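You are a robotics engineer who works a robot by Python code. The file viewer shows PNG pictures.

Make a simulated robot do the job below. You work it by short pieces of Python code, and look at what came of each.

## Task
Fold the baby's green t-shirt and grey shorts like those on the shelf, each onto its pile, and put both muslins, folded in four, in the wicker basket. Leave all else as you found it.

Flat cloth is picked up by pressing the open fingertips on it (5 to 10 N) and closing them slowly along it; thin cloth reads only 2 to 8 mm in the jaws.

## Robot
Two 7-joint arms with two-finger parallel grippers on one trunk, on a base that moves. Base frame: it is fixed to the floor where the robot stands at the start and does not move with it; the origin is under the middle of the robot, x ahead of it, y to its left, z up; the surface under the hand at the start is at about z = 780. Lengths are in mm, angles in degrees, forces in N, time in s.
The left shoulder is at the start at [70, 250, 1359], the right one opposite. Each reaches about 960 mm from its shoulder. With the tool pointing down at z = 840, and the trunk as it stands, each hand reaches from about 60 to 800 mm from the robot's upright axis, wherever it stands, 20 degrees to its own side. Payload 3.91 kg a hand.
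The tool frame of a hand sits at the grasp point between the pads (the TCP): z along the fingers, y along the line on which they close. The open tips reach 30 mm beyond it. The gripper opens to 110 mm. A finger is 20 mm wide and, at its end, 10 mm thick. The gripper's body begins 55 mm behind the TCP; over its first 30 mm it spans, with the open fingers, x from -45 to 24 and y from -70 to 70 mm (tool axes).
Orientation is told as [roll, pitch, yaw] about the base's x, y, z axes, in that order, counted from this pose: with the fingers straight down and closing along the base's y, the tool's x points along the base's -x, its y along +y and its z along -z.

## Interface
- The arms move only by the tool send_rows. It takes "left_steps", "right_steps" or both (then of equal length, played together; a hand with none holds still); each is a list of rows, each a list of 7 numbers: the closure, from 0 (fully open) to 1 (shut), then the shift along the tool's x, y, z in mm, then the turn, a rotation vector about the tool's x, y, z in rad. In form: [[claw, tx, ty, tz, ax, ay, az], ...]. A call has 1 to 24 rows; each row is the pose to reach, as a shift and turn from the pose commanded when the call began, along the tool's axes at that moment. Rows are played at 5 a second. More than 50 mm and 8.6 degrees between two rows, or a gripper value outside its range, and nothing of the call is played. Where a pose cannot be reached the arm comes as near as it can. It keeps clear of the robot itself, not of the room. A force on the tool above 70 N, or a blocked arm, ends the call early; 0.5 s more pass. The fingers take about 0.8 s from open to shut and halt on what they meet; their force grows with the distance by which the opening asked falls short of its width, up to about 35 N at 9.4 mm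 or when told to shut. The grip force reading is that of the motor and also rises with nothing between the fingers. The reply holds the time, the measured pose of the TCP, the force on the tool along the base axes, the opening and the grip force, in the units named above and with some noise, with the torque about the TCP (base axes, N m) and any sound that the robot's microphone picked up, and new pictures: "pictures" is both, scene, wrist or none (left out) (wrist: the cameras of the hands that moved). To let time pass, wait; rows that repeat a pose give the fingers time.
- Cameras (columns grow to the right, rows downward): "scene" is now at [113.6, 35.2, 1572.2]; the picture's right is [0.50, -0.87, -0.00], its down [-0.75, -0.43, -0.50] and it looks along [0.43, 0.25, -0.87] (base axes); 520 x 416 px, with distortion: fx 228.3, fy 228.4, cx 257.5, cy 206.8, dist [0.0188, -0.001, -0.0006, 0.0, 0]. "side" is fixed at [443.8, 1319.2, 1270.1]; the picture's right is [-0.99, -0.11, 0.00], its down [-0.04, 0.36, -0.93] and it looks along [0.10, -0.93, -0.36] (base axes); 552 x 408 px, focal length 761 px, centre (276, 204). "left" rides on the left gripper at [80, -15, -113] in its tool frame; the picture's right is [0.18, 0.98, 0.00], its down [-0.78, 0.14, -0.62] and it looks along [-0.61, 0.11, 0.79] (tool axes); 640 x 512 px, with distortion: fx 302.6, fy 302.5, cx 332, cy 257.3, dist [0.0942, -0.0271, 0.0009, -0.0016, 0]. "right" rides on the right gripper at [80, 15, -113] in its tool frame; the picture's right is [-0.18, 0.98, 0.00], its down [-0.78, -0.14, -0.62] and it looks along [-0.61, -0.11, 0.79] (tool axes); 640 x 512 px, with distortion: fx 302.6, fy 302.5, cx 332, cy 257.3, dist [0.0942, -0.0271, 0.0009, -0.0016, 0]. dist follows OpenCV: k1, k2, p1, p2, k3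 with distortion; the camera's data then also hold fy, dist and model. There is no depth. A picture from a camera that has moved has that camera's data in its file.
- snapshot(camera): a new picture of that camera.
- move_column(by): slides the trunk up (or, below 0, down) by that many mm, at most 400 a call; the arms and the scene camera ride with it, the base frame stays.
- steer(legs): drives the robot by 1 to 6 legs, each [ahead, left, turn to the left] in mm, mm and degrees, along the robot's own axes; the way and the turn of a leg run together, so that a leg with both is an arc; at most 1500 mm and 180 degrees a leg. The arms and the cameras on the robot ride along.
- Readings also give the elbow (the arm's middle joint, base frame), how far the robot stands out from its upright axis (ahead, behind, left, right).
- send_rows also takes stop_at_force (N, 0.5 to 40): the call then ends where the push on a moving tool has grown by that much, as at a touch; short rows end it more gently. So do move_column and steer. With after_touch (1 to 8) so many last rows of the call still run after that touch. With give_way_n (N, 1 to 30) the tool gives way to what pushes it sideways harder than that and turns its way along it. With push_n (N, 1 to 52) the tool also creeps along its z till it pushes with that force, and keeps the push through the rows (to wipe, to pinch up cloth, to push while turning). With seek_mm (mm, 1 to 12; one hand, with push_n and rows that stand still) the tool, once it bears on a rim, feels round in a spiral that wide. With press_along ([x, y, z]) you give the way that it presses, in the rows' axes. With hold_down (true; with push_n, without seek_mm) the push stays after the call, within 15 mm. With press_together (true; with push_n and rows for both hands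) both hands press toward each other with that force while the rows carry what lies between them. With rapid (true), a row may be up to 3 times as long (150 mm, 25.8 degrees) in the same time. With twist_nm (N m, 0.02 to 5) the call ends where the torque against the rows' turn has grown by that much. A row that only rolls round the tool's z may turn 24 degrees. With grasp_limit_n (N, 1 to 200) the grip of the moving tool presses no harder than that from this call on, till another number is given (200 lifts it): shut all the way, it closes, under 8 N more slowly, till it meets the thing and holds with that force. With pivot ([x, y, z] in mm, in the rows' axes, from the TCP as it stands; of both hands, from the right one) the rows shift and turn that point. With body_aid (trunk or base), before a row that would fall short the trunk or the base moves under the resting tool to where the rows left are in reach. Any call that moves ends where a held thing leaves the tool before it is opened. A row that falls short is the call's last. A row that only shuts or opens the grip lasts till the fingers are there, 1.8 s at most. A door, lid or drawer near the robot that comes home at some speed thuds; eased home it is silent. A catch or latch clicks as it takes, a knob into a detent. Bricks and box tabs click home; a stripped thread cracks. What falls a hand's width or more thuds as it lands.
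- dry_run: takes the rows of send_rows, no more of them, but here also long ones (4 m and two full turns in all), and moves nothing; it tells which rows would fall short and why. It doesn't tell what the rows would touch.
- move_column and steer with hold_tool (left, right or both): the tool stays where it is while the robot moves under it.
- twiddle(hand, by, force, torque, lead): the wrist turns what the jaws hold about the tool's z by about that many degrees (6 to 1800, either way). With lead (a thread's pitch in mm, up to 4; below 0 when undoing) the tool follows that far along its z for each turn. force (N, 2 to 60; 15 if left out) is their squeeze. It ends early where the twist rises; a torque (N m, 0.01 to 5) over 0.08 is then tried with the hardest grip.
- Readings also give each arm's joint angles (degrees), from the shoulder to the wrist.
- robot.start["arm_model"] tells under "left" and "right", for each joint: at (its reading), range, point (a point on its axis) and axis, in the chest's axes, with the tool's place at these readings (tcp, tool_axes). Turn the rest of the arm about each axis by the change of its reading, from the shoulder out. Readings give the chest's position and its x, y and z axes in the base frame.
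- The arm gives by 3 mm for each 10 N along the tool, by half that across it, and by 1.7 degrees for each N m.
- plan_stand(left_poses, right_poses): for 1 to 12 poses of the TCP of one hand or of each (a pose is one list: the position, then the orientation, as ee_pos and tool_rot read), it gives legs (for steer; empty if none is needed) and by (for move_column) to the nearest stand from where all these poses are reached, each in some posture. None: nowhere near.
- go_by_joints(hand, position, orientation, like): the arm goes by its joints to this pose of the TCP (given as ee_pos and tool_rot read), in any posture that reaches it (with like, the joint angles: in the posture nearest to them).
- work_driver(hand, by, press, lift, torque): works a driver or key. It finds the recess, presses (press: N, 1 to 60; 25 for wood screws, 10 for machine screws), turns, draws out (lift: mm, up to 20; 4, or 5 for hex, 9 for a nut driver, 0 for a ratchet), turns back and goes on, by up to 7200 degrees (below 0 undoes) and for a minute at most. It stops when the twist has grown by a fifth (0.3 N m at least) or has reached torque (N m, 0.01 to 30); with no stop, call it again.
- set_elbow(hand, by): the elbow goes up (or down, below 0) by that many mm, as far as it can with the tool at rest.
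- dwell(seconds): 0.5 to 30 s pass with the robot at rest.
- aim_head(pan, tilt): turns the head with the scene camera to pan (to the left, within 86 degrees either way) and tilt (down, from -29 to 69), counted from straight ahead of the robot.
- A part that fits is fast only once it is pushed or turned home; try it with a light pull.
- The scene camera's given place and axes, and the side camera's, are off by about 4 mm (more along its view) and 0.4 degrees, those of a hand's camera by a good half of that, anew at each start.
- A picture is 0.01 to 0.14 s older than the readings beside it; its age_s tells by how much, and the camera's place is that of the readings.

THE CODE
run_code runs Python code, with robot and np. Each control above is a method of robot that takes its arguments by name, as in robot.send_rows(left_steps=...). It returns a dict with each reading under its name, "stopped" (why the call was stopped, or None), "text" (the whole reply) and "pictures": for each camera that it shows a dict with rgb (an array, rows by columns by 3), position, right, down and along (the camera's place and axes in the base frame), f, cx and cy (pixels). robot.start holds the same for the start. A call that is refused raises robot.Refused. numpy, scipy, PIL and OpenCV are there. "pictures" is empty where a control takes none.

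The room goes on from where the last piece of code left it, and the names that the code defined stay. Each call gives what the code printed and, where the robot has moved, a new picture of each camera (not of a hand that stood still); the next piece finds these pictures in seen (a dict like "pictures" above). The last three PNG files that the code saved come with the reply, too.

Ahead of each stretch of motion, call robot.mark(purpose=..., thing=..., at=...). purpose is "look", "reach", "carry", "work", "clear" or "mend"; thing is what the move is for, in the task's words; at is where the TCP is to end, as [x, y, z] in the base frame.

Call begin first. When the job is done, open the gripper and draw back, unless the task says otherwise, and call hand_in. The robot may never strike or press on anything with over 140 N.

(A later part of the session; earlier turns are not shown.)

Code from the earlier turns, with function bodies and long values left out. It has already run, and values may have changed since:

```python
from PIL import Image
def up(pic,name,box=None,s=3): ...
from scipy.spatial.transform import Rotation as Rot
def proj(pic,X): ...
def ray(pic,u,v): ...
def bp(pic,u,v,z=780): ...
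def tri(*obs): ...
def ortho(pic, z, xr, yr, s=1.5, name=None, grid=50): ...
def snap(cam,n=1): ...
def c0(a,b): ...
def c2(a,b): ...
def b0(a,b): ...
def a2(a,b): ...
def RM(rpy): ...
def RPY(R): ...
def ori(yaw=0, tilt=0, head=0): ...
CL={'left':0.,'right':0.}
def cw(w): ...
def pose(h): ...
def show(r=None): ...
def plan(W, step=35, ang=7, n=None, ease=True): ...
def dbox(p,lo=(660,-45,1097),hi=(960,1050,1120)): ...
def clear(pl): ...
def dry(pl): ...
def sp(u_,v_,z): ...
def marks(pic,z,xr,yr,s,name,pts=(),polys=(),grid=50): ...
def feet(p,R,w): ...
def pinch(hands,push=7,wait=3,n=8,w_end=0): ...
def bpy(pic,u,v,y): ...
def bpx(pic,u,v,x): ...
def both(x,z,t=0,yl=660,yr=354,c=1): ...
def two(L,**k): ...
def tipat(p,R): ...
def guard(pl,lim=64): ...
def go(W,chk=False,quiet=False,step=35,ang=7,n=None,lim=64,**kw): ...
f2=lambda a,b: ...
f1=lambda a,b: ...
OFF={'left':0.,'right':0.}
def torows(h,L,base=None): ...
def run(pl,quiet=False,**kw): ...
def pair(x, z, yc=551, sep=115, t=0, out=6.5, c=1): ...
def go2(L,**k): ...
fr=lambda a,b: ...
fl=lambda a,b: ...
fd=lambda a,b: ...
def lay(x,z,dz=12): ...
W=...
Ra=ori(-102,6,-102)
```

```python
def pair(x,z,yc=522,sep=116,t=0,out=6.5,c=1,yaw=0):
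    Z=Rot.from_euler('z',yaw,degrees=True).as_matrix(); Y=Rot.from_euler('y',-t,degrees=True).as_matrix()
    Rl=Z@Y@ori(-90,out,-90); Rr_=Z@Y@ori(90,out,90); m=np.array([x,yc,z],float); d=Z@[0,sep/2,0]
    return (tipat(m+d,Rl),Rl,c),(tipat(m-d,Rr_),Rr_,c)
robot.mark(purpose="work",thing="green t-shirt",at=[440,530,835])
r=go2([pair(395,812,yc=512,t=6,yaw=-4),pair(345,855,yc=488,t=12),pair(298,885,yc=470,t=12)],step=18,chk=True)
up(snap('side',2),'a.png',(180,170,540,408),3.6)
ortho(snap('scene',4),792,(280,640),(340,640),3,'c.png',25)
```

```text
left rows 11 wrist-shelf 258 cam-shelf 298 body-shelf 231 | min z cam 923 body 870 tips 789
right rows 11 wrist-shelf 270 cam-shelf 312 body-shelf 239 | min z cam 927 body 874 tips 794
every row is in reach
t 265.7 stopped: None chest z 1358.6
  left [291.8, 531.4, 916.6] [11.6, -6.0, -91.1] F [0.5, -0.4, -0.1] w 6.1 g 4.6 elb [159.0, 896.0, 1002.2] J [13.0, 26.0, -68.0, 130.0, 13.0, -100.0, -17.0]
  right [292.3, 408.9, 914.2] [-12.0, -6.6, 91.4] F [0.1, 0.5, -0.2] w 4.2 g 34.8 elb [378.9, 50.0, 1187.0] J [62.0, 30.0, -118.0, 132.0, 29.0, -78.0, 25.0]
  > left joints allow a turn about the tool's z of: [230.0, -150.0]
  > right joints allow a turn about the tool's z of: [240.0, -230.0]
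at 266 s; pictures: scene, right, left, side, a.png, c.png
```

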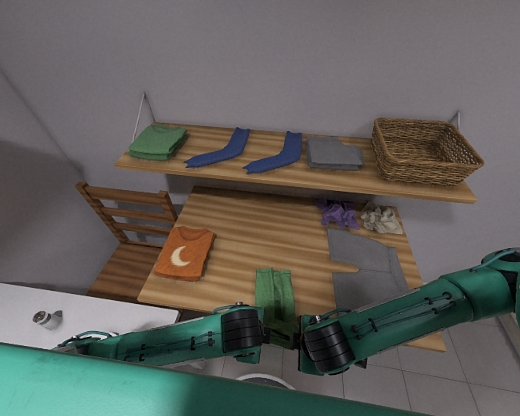

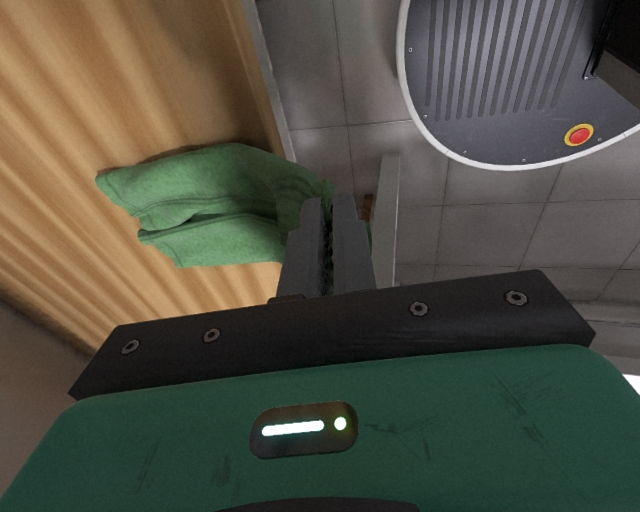

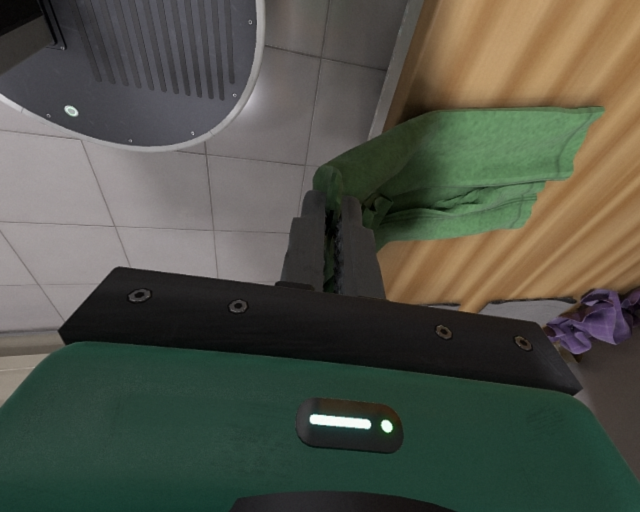

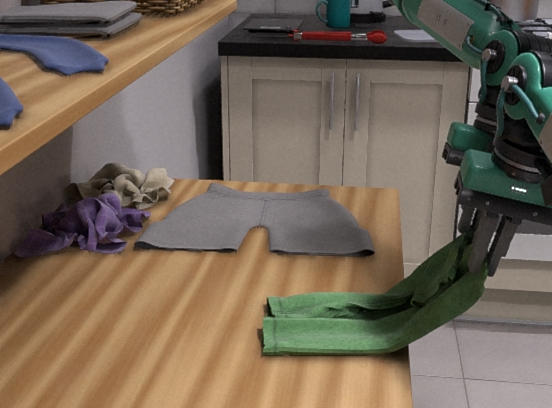

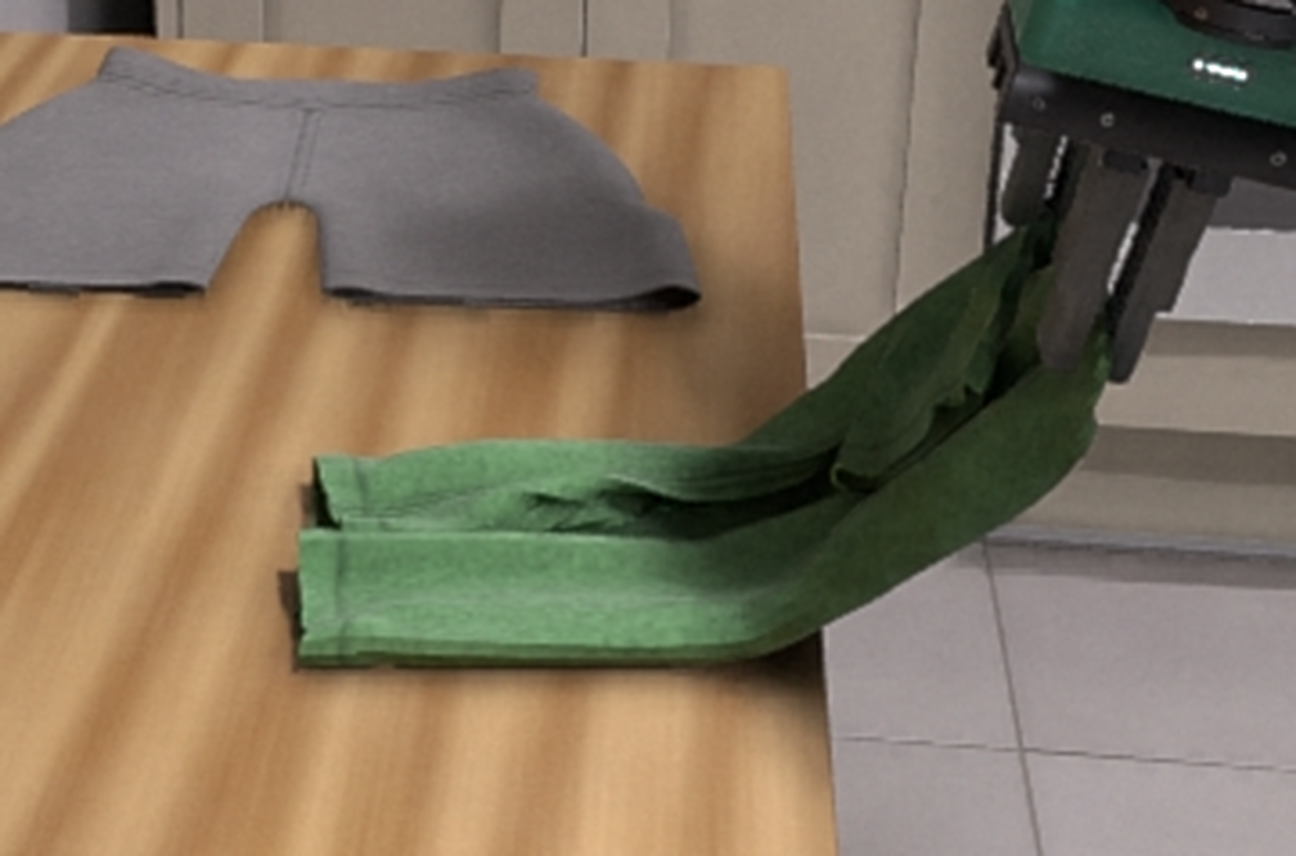

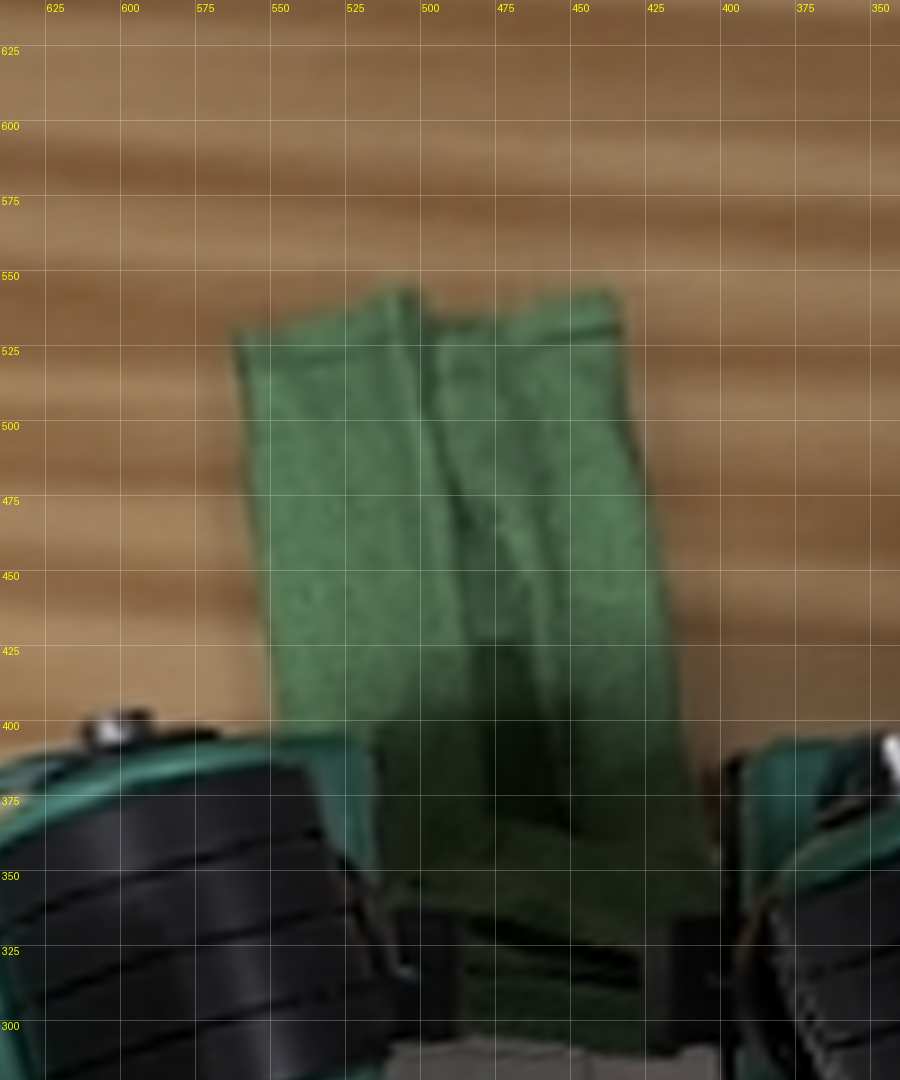

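```python
print(CL, OFF)
show()
```

```text
{'left': 1.0, 'right': 1.0} {'left': 0.0, 'right': 0.0}
t 265.7 stopped: None chest z 1358.6
  left [291.8, 531.4, 916.6] [11.6, -6.0, -91.1] F [0.5, -0.4, -0.1] w 6.1 g 4.6 elb [159.0, 896.0, 1002.2] J [13.0, 26.0, -68.0, 130.0, 13.0, -100.0, -17.0]
  right [292.3, 408.9, 914.2] [-12.0, -6.6, 91.4] F [0.1, 0.5, -0.2] w 4.2 g 34.8 elb [378.9, 50.0, 1187.0] J [62.0, 30.0, -118.0, 132.0, 29.0, -78.0, 25.0]
  > left joints allow a turn about the tool's z of: [230.0, -150.0]
  > right joints allow a turn about the tool's z of: [240.0, -230.0]
at 266 s; pictures: none, as the robot has not moved
```

```python
S=snap('scene',4); D=snap('side',4); L_=snap('left',2); R_=snap('right',2)
up(S,'a.png',None,2); up(D,'b.png',None,2)
im=np.hstack([L_['rgb'],R_['rgb']]); Image.fromarray(im).save('c.png')
print(S['position'])
```

```text
[ 133.   499.4 1587.3]
at 266 s; pictures: a.png, b.png, c.png
```

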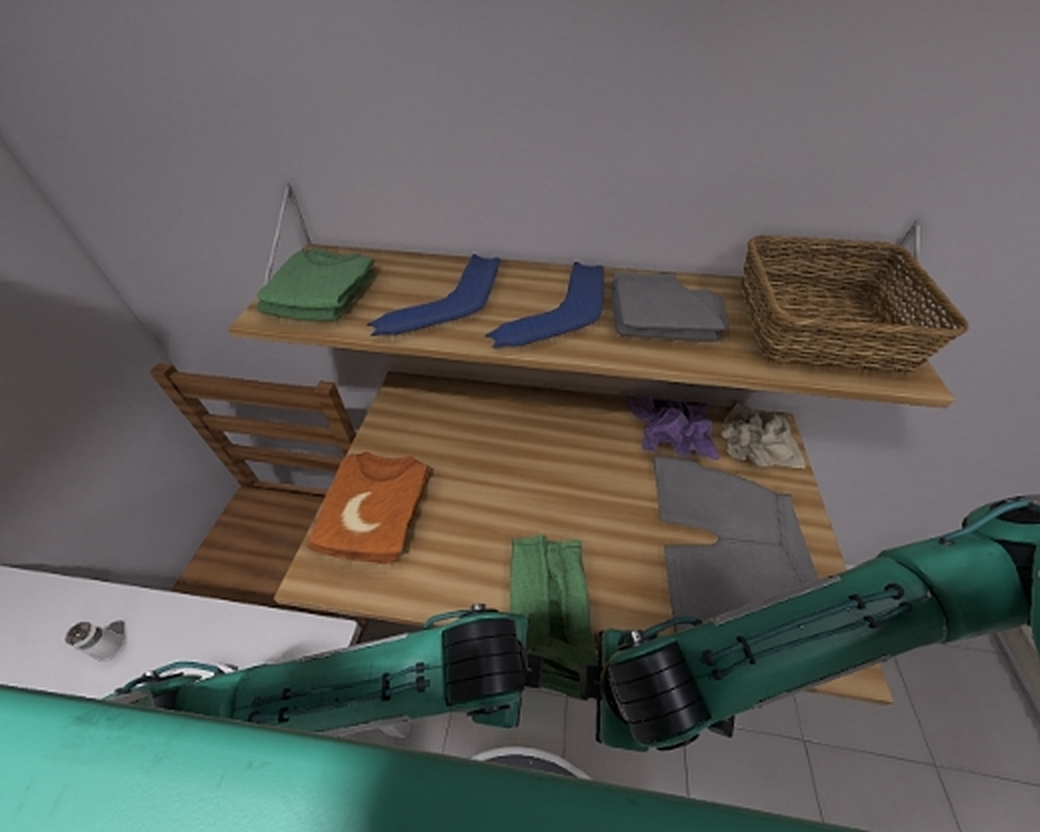

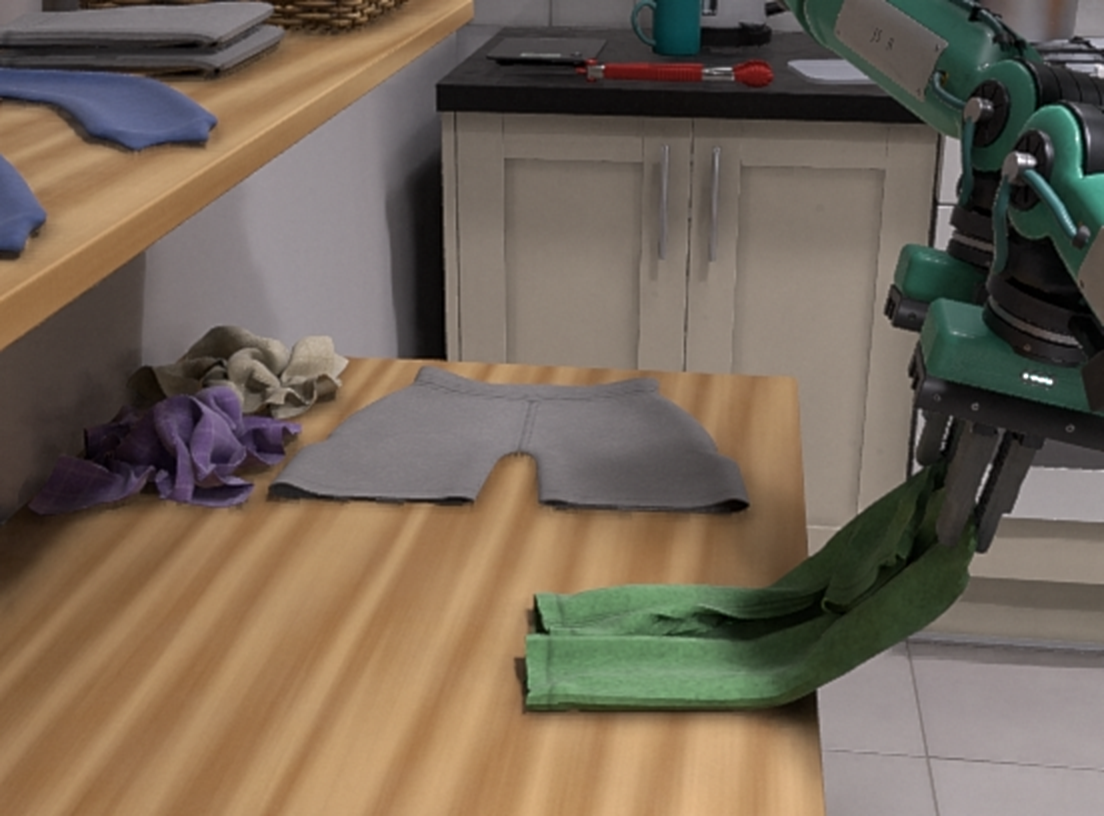

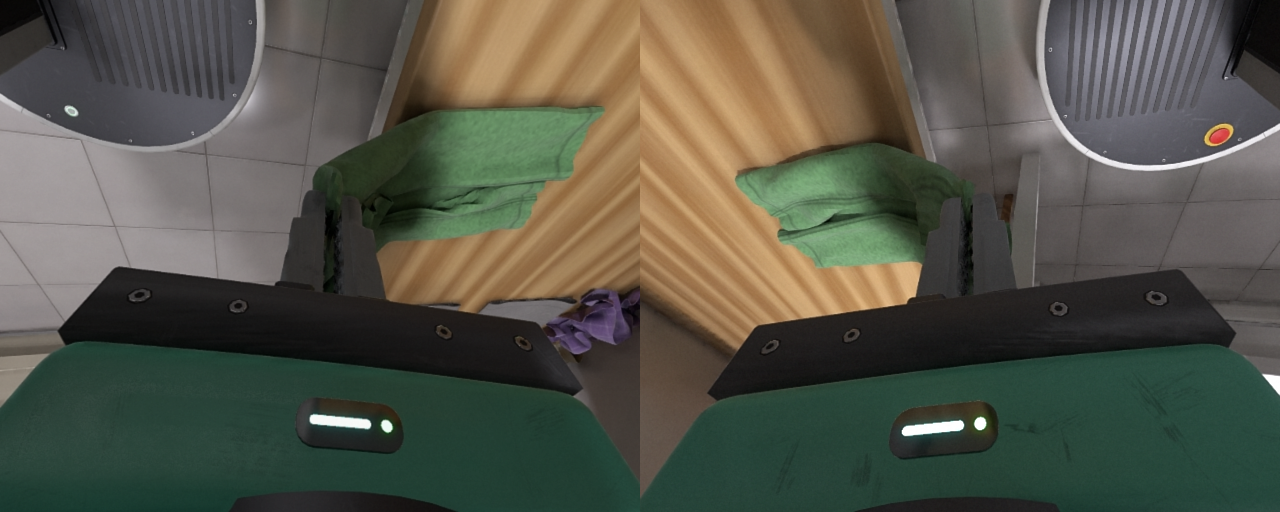

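```python
robot.mark(purpose="work",thing="green t-shirt",at=[240,545,915])
pl=plan({'left':[pair(243,885,yc=484,t=20)[0]],'right':[pair(243,885,yc=484,t=20)[1]]},step=18)
dry(pl)
```

```text
left rows 5 wrist-shelf 417 cam-shelf 421 body-shelf 337 | min z cam 1005 body 938 tips 881
right rows 5 wrist-shelf 417 cam-shelf 422 body-shelf 337 | min z cam 1005 body 938 tips 881
every row is in reach
at 266 s; pictures: scene, side
```

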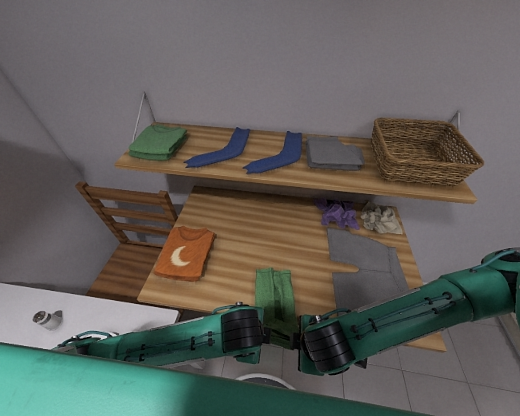

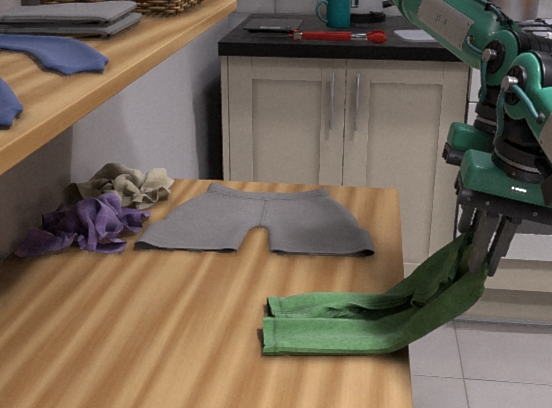

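```python
go2([pair(245,885,yc=484,t=14)],step=18)
S=snap('scene',4); D=snap('side',4); L_=snap('left',2); R_=snap('right',2)
up(D,'b.png',(180,150,552,408),3)
a=ortho(S,786,(250,620),(350,650),2,'a1.png'); 
ortho(L_,786,(250,620),(350,650),2,'a2.png'); ortho(R_,786,(250,620),(350,650),2,'a3.png')
Image.fromarray(np.hstack([np.array(Image.open(f)) for f in('a1.png','a2.png','a3.png')])).save('a.png')
import os
for f in('a1.png','a2.png','a3.png'): os.remove(f)
```

```text
t 267.3 stopped: None chest z 1359.8
  left [238.3, 545.4, 913.9] [14.1, -6.6, -91.3] F [0.9, -0.6, -0.4] w 6.1 g 4.8 elb [122.0, 920.2, 1007.1] J [7.0, 30.0, -73.0, 134.0, 3.0, -98.0, -13.0]
  right [238.0, 423.3, 913.6] [-13.9, -6.2, 91.4] F [0.0, 0.2, -0.3] w 4.2 g 34.7 elb [372.0, 83.2, 1148.1] J [56.0, 25.0, -121.0, 135.0, 21.0, -87.0, 32.0]
  > left joints allow a turn about the tool's z of: [240.0, -160.0]
  > right joints allow a turn about the tool's z of: [240.0, -240.0]
at 267 s; pictures: scene, right, left, side, b.png, a.png
```

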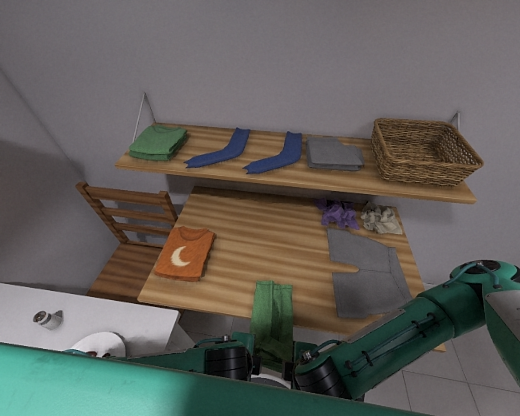

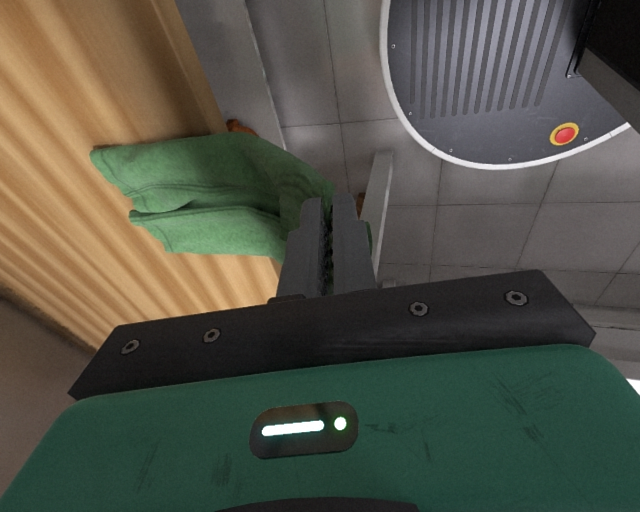

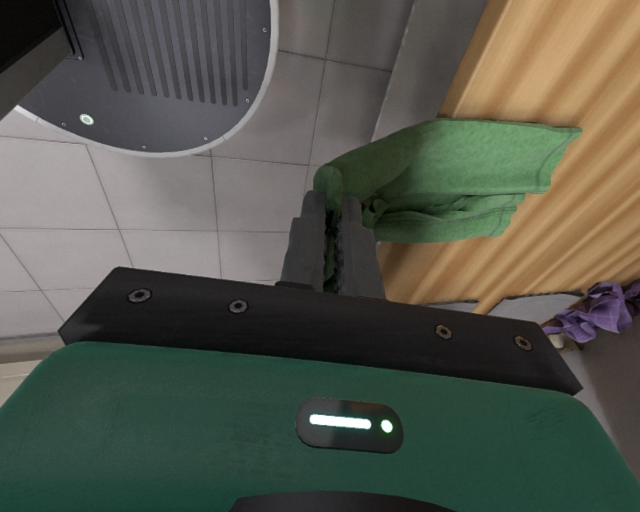

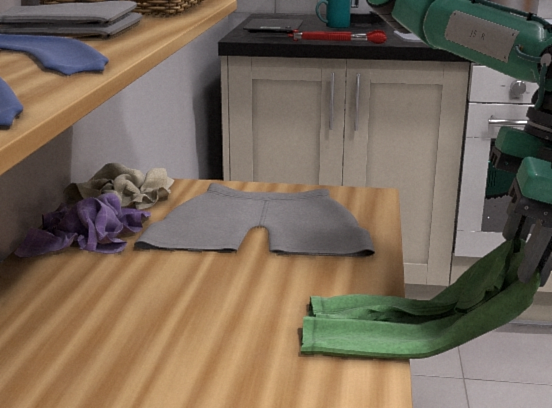

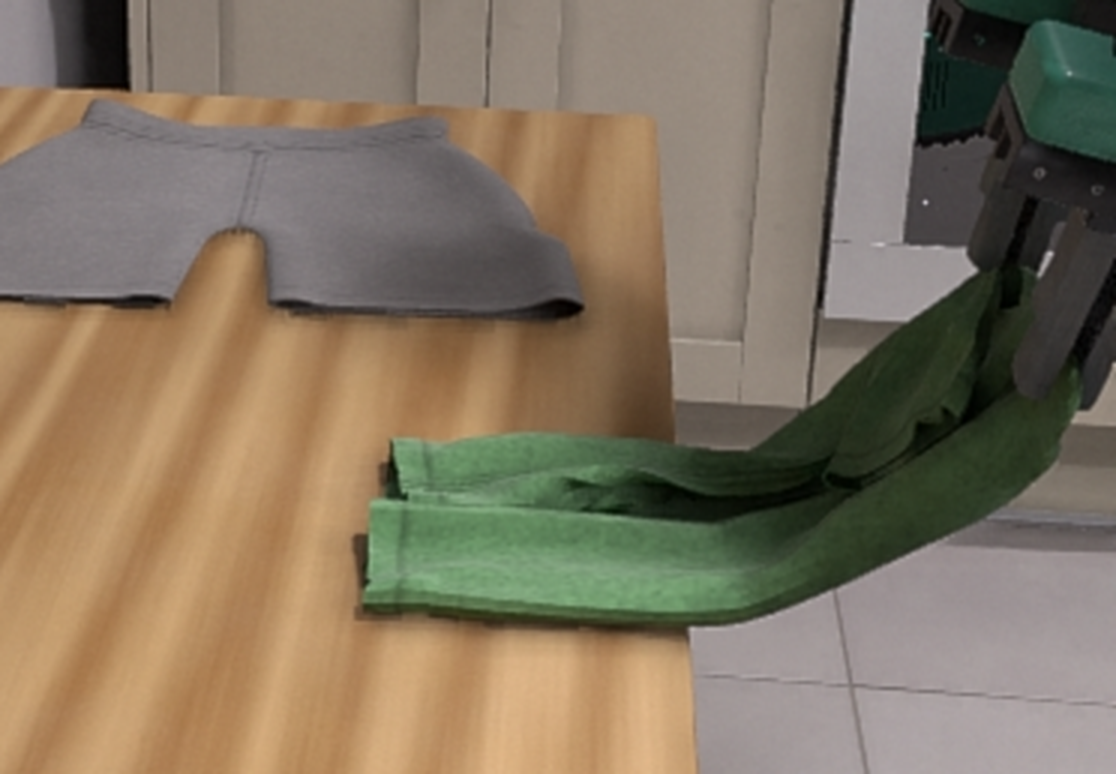

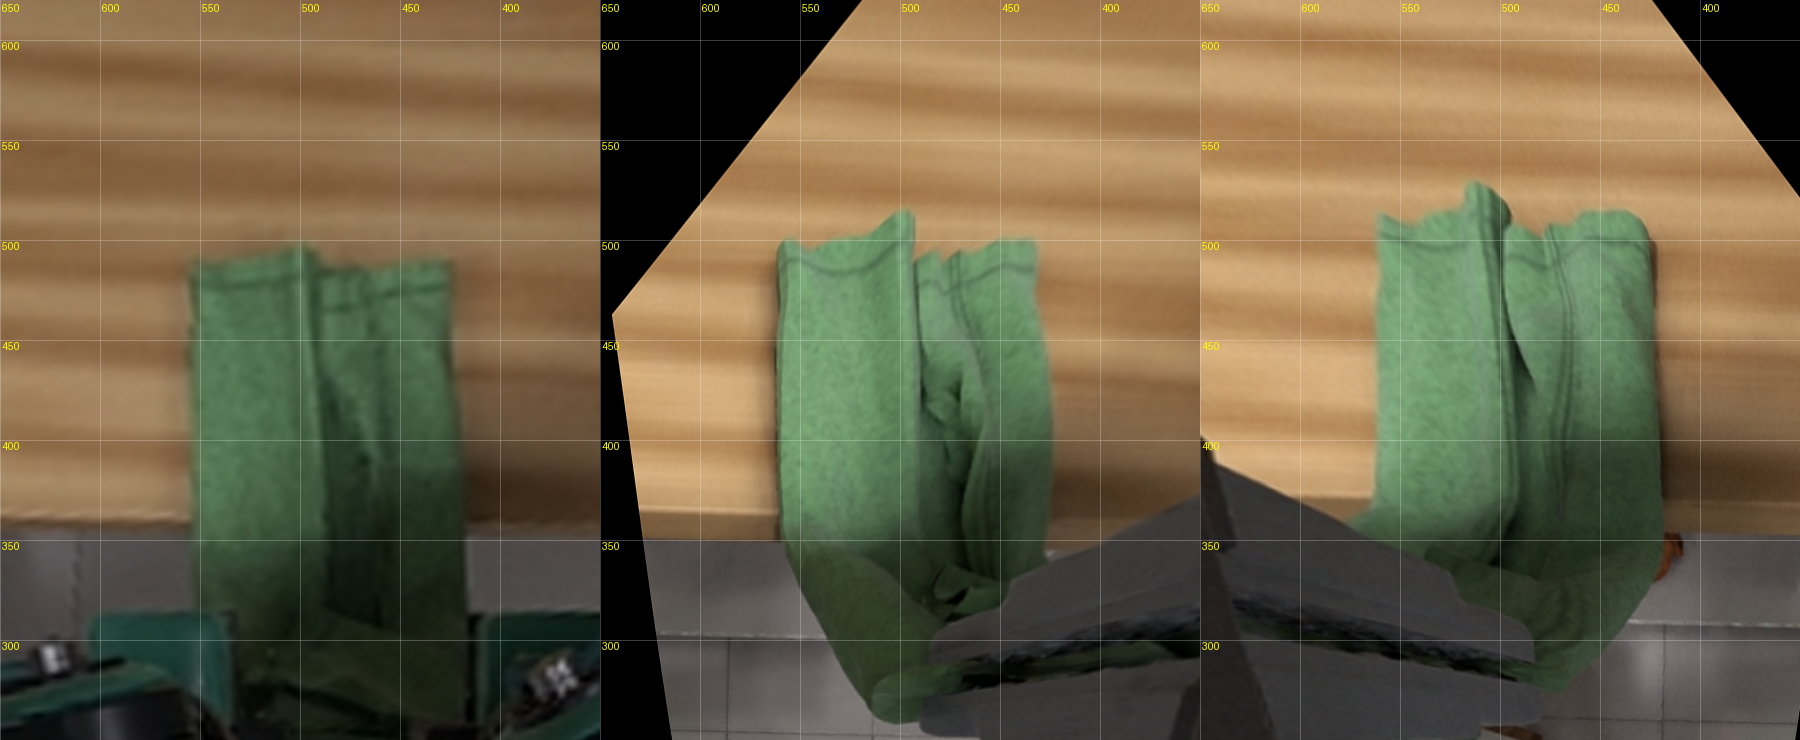

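```python
robot.mark(purpose="work",thing="green t-shirt",at=[455,552,838])
W=[pair(229,886,yc=486,t=12),pair(275,912,yc=488,t=0),pair(335,918,yc=490,t=-15),pair(392,885,yc=492,t=-28),pair(434,820,yc=493,t=-38)]
pl=plan({'left':[a for a,b in W],'right':[b for a,b in W]},step=22,ang=5)
dry(pl)
```

```text
left rows 15 wrist-shelf 135 cam-shelf 220 body-shelf 172 | min z cam 934 body 841 tips 813
right rows 15 wrist-shelf 135 cam-shelf 220 body-shelf 172 | min z cam 934 body 841 tips 813
every row is in reach
at 267 s; pictures: scene, side
```

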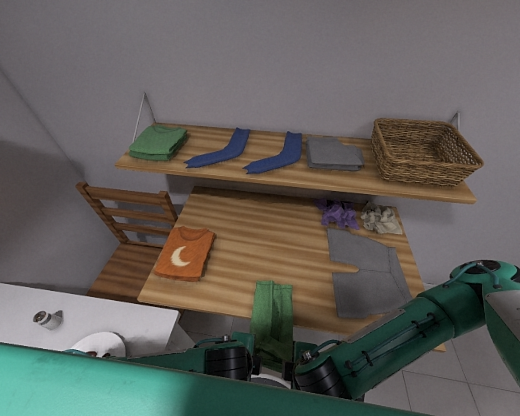

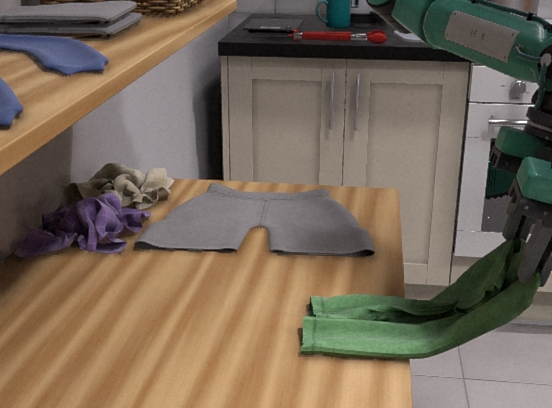

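```python
guard(pl); run(pl)
import os
def trio(z,xr,yr,s=2,name='a.png',pics=None):
    pics=pics or [snap('scene',4),snap('left',2),snap('right',2)]
    ims=[]
    for p in pics:
        ortho(p,z,xr,yr,s,'tmp_.png'); ims.append(np.array(Image.open('tmp_.png')))
    os.remove('tmp_.png'); Image.fromarray(np.hstack(ims)).save(name); return pics
D=snap('side',4); up(D,'b.png',(180,150,552,408),3)
S,L_,R_=trio(795,(250,620),(350,650))
```

```text
t 270.8 stopped: None chest z 1358.8
  left [452.0, 553.0, 842.8] [-38.5, -4.9, -86.3] F [0.7, -0.6, 0.0] w 6.1 g 4.7 elb [318.0, 841.1, 1061.1] J [38.0, 17.0, -64.0, 75.0, 75.0, -102.0, -38.0]
  right [452.2, 432.0, 844.9] [37.8, -5.1, 86.5] F [0.6, -1.0, 0.6] w 4.2 g 34.9 elb [405.0, 125.1, 1171.1] J [61.0, 19.0, -103.0, 75.0, 104.0, -78.0, -37.0]
  > left joints allow a turn about the tool's z of: [130.0, -210.0]
  > right joints allow a turn about the tool's z of: [230.0, -130.0]
at 271 s; pictures: scene, right, left, side, b.png, a.png
```

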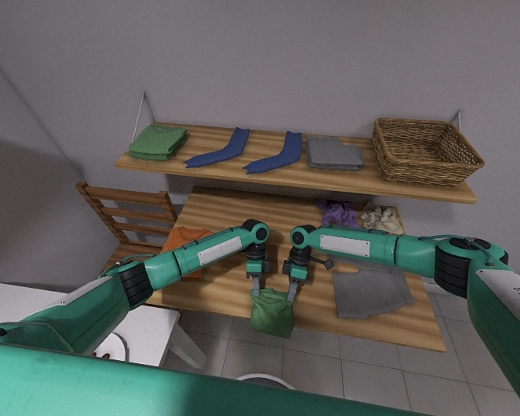

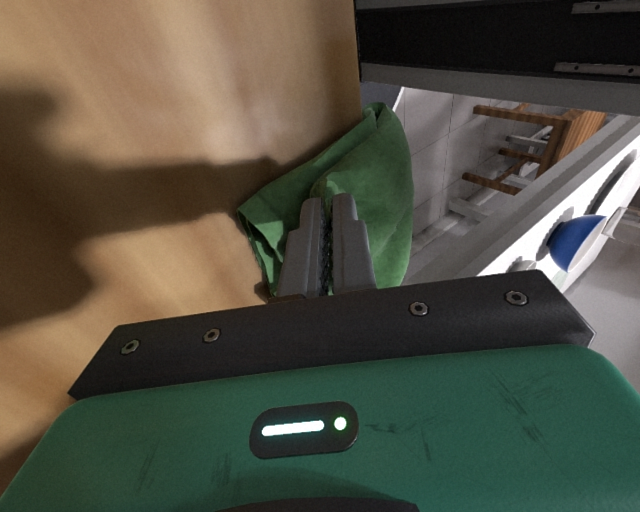

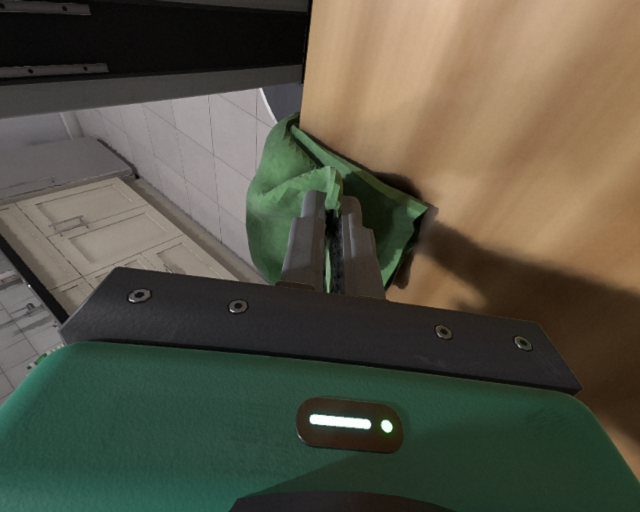

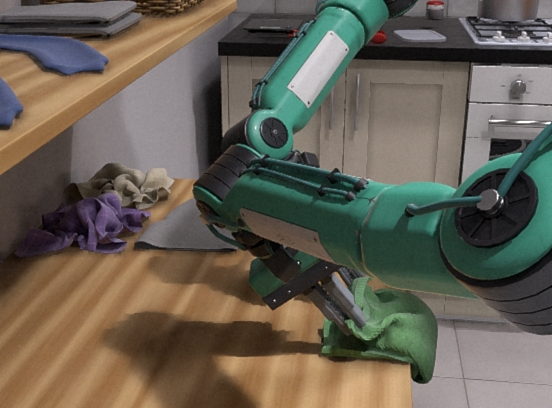

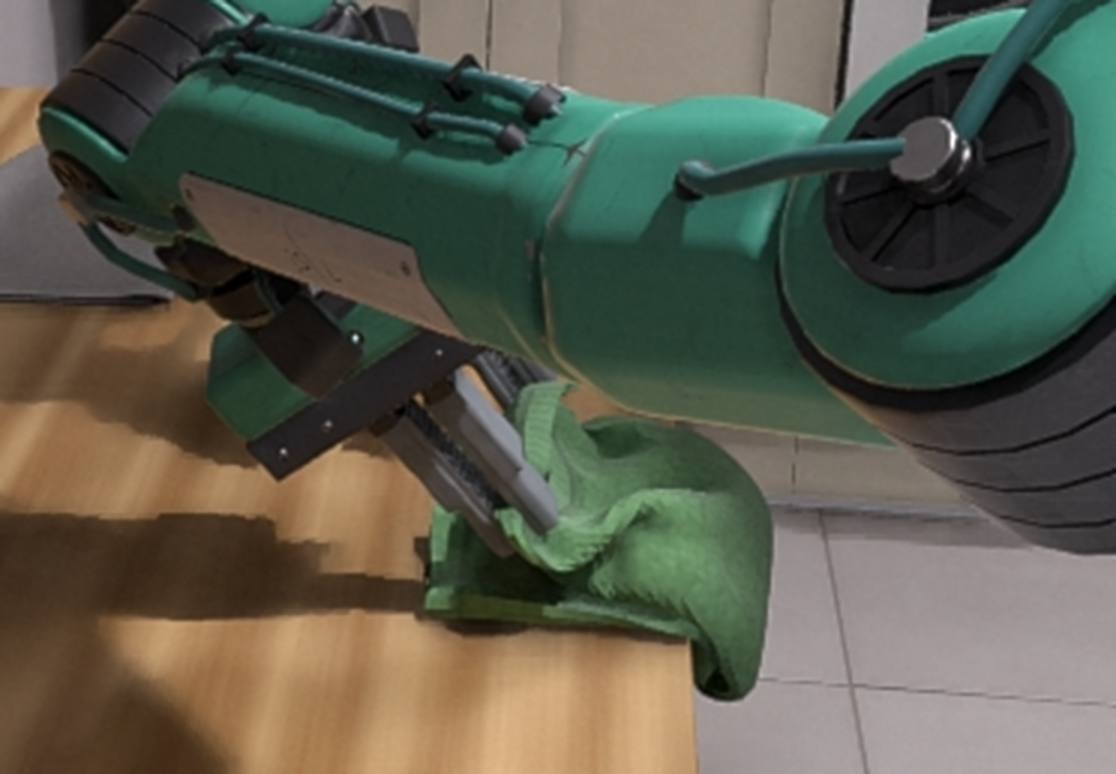

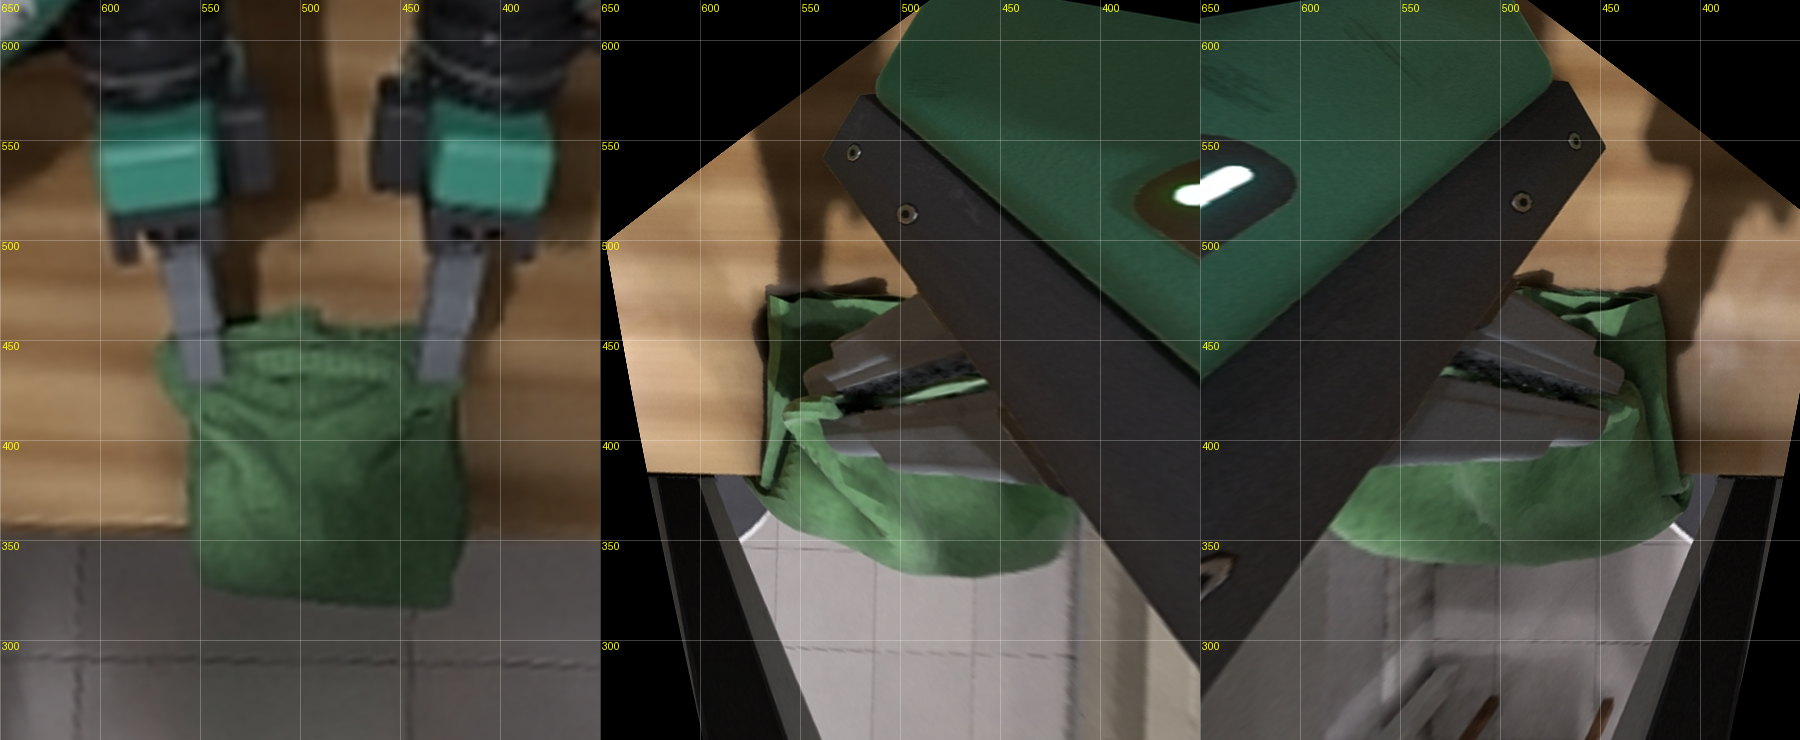

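```python
robot.mark(purpose="work",thing="green t-shirt",at=[476,553,816])
r=go2([pair(434,788,yc=493,t=-40)],step=6,stop_at_force=3)
```

```text
t 273.6 stopped: stopped in row 7 (right hand): the force on the tool changed by as much as was asked; the commanded pose now lies on the row's line, as far along as the tool got chest z 1358.7
  left [453.4, 554.8, 816.0] [-39.6, -4.9, -85.7] F [0.4, -0.4, 0.5] w 6.1 g 5.4 elb [316.1, 830.0, 1055.9] J [38.0, 16.0, -65.0, 69.0, 74.0, -100.0, -41.0]
  right [453.7, 431.6, 815.8] [40.1, -4.7, 85.5] F [0.9, -0.9, 2.7] w 4.2 g 35.1 elb [398.1, 142.0, 1151.1] J [58.0, 17.0, -102.0, 68.0, 105.0, -79.0, -40.0]
  > left joints allow a turn about the tool's z of: [130.0, -220.0]
  > right joints allow a turn about the tool's z of: [220.0, -130.0]
  > stopped in row 7 (right hand): the force on the tool changed by as much as was asked; the commanded pose now lies on the row's line, as far along as the tool got
at 274 s; pictures: scene, right, left, side
```

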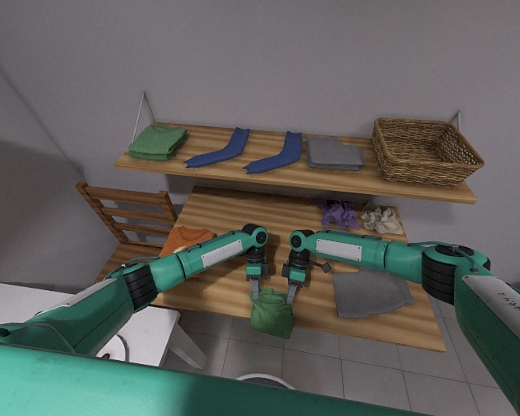

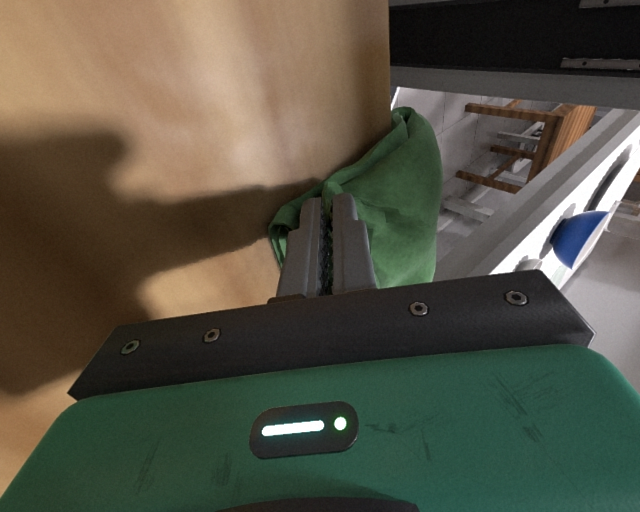

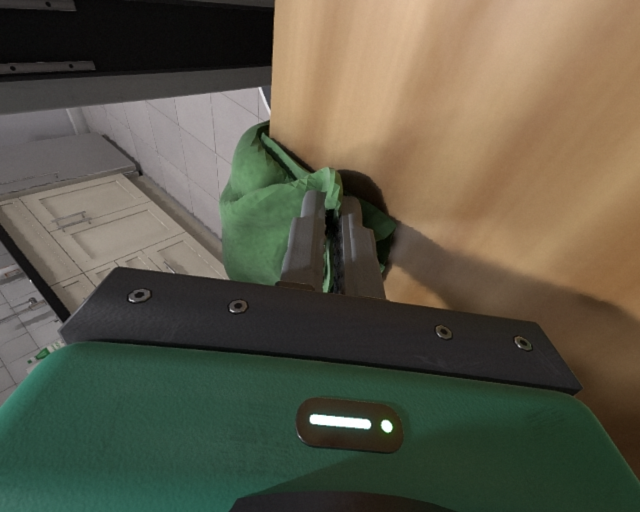

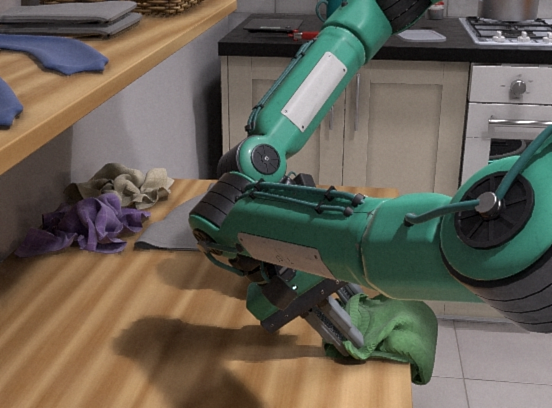

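```python
pL,RL=pose('left'); pR,RR=pose('right')
go({'left':[(pL+[2,0,-2],RL,1),(pL+[24,0,-2],RL,1)],'right':[(pR+[2,0,0],RR,1),(pR+[24,0,0],RR,1)]},step=7)
D=snap('side',4); up(D,'b.png',(180,150,552,408),3)
S,L_,R_=trio(790,(250,620),(350,650))
```

```text
t 276.2 stopped: None chest z 1358.8
  left [477.4, 554.9, 814.0] [-39.7, -5.0, -85.7] F [-0.7, -0.3, 1.6] w 6.3 g 4.9 elb [329.2, 815.0, 1063.0] J [40.0, 14.0, -64.0, 63.0, 74.0, -100.0, -44.0]
  right [477.0, 431.9, 815.8] [40.2, -4.7, 85.5] F [-0.7, -0.6, 2.2] w 4.2 g 35.0 elb [402.0, 156.0, 1151.0] J [58.0, 15.0, -101.0, 62.0, 106.0, -81.0, -44.0]
  > left joints allow a turn about the tool's z of: [120.0, -220.0]
  > right joints allow a turn about the tool's z of: [220.0, -120.0]
at 281 s; pictures: scene, right, left, side, b.png, a.png
```

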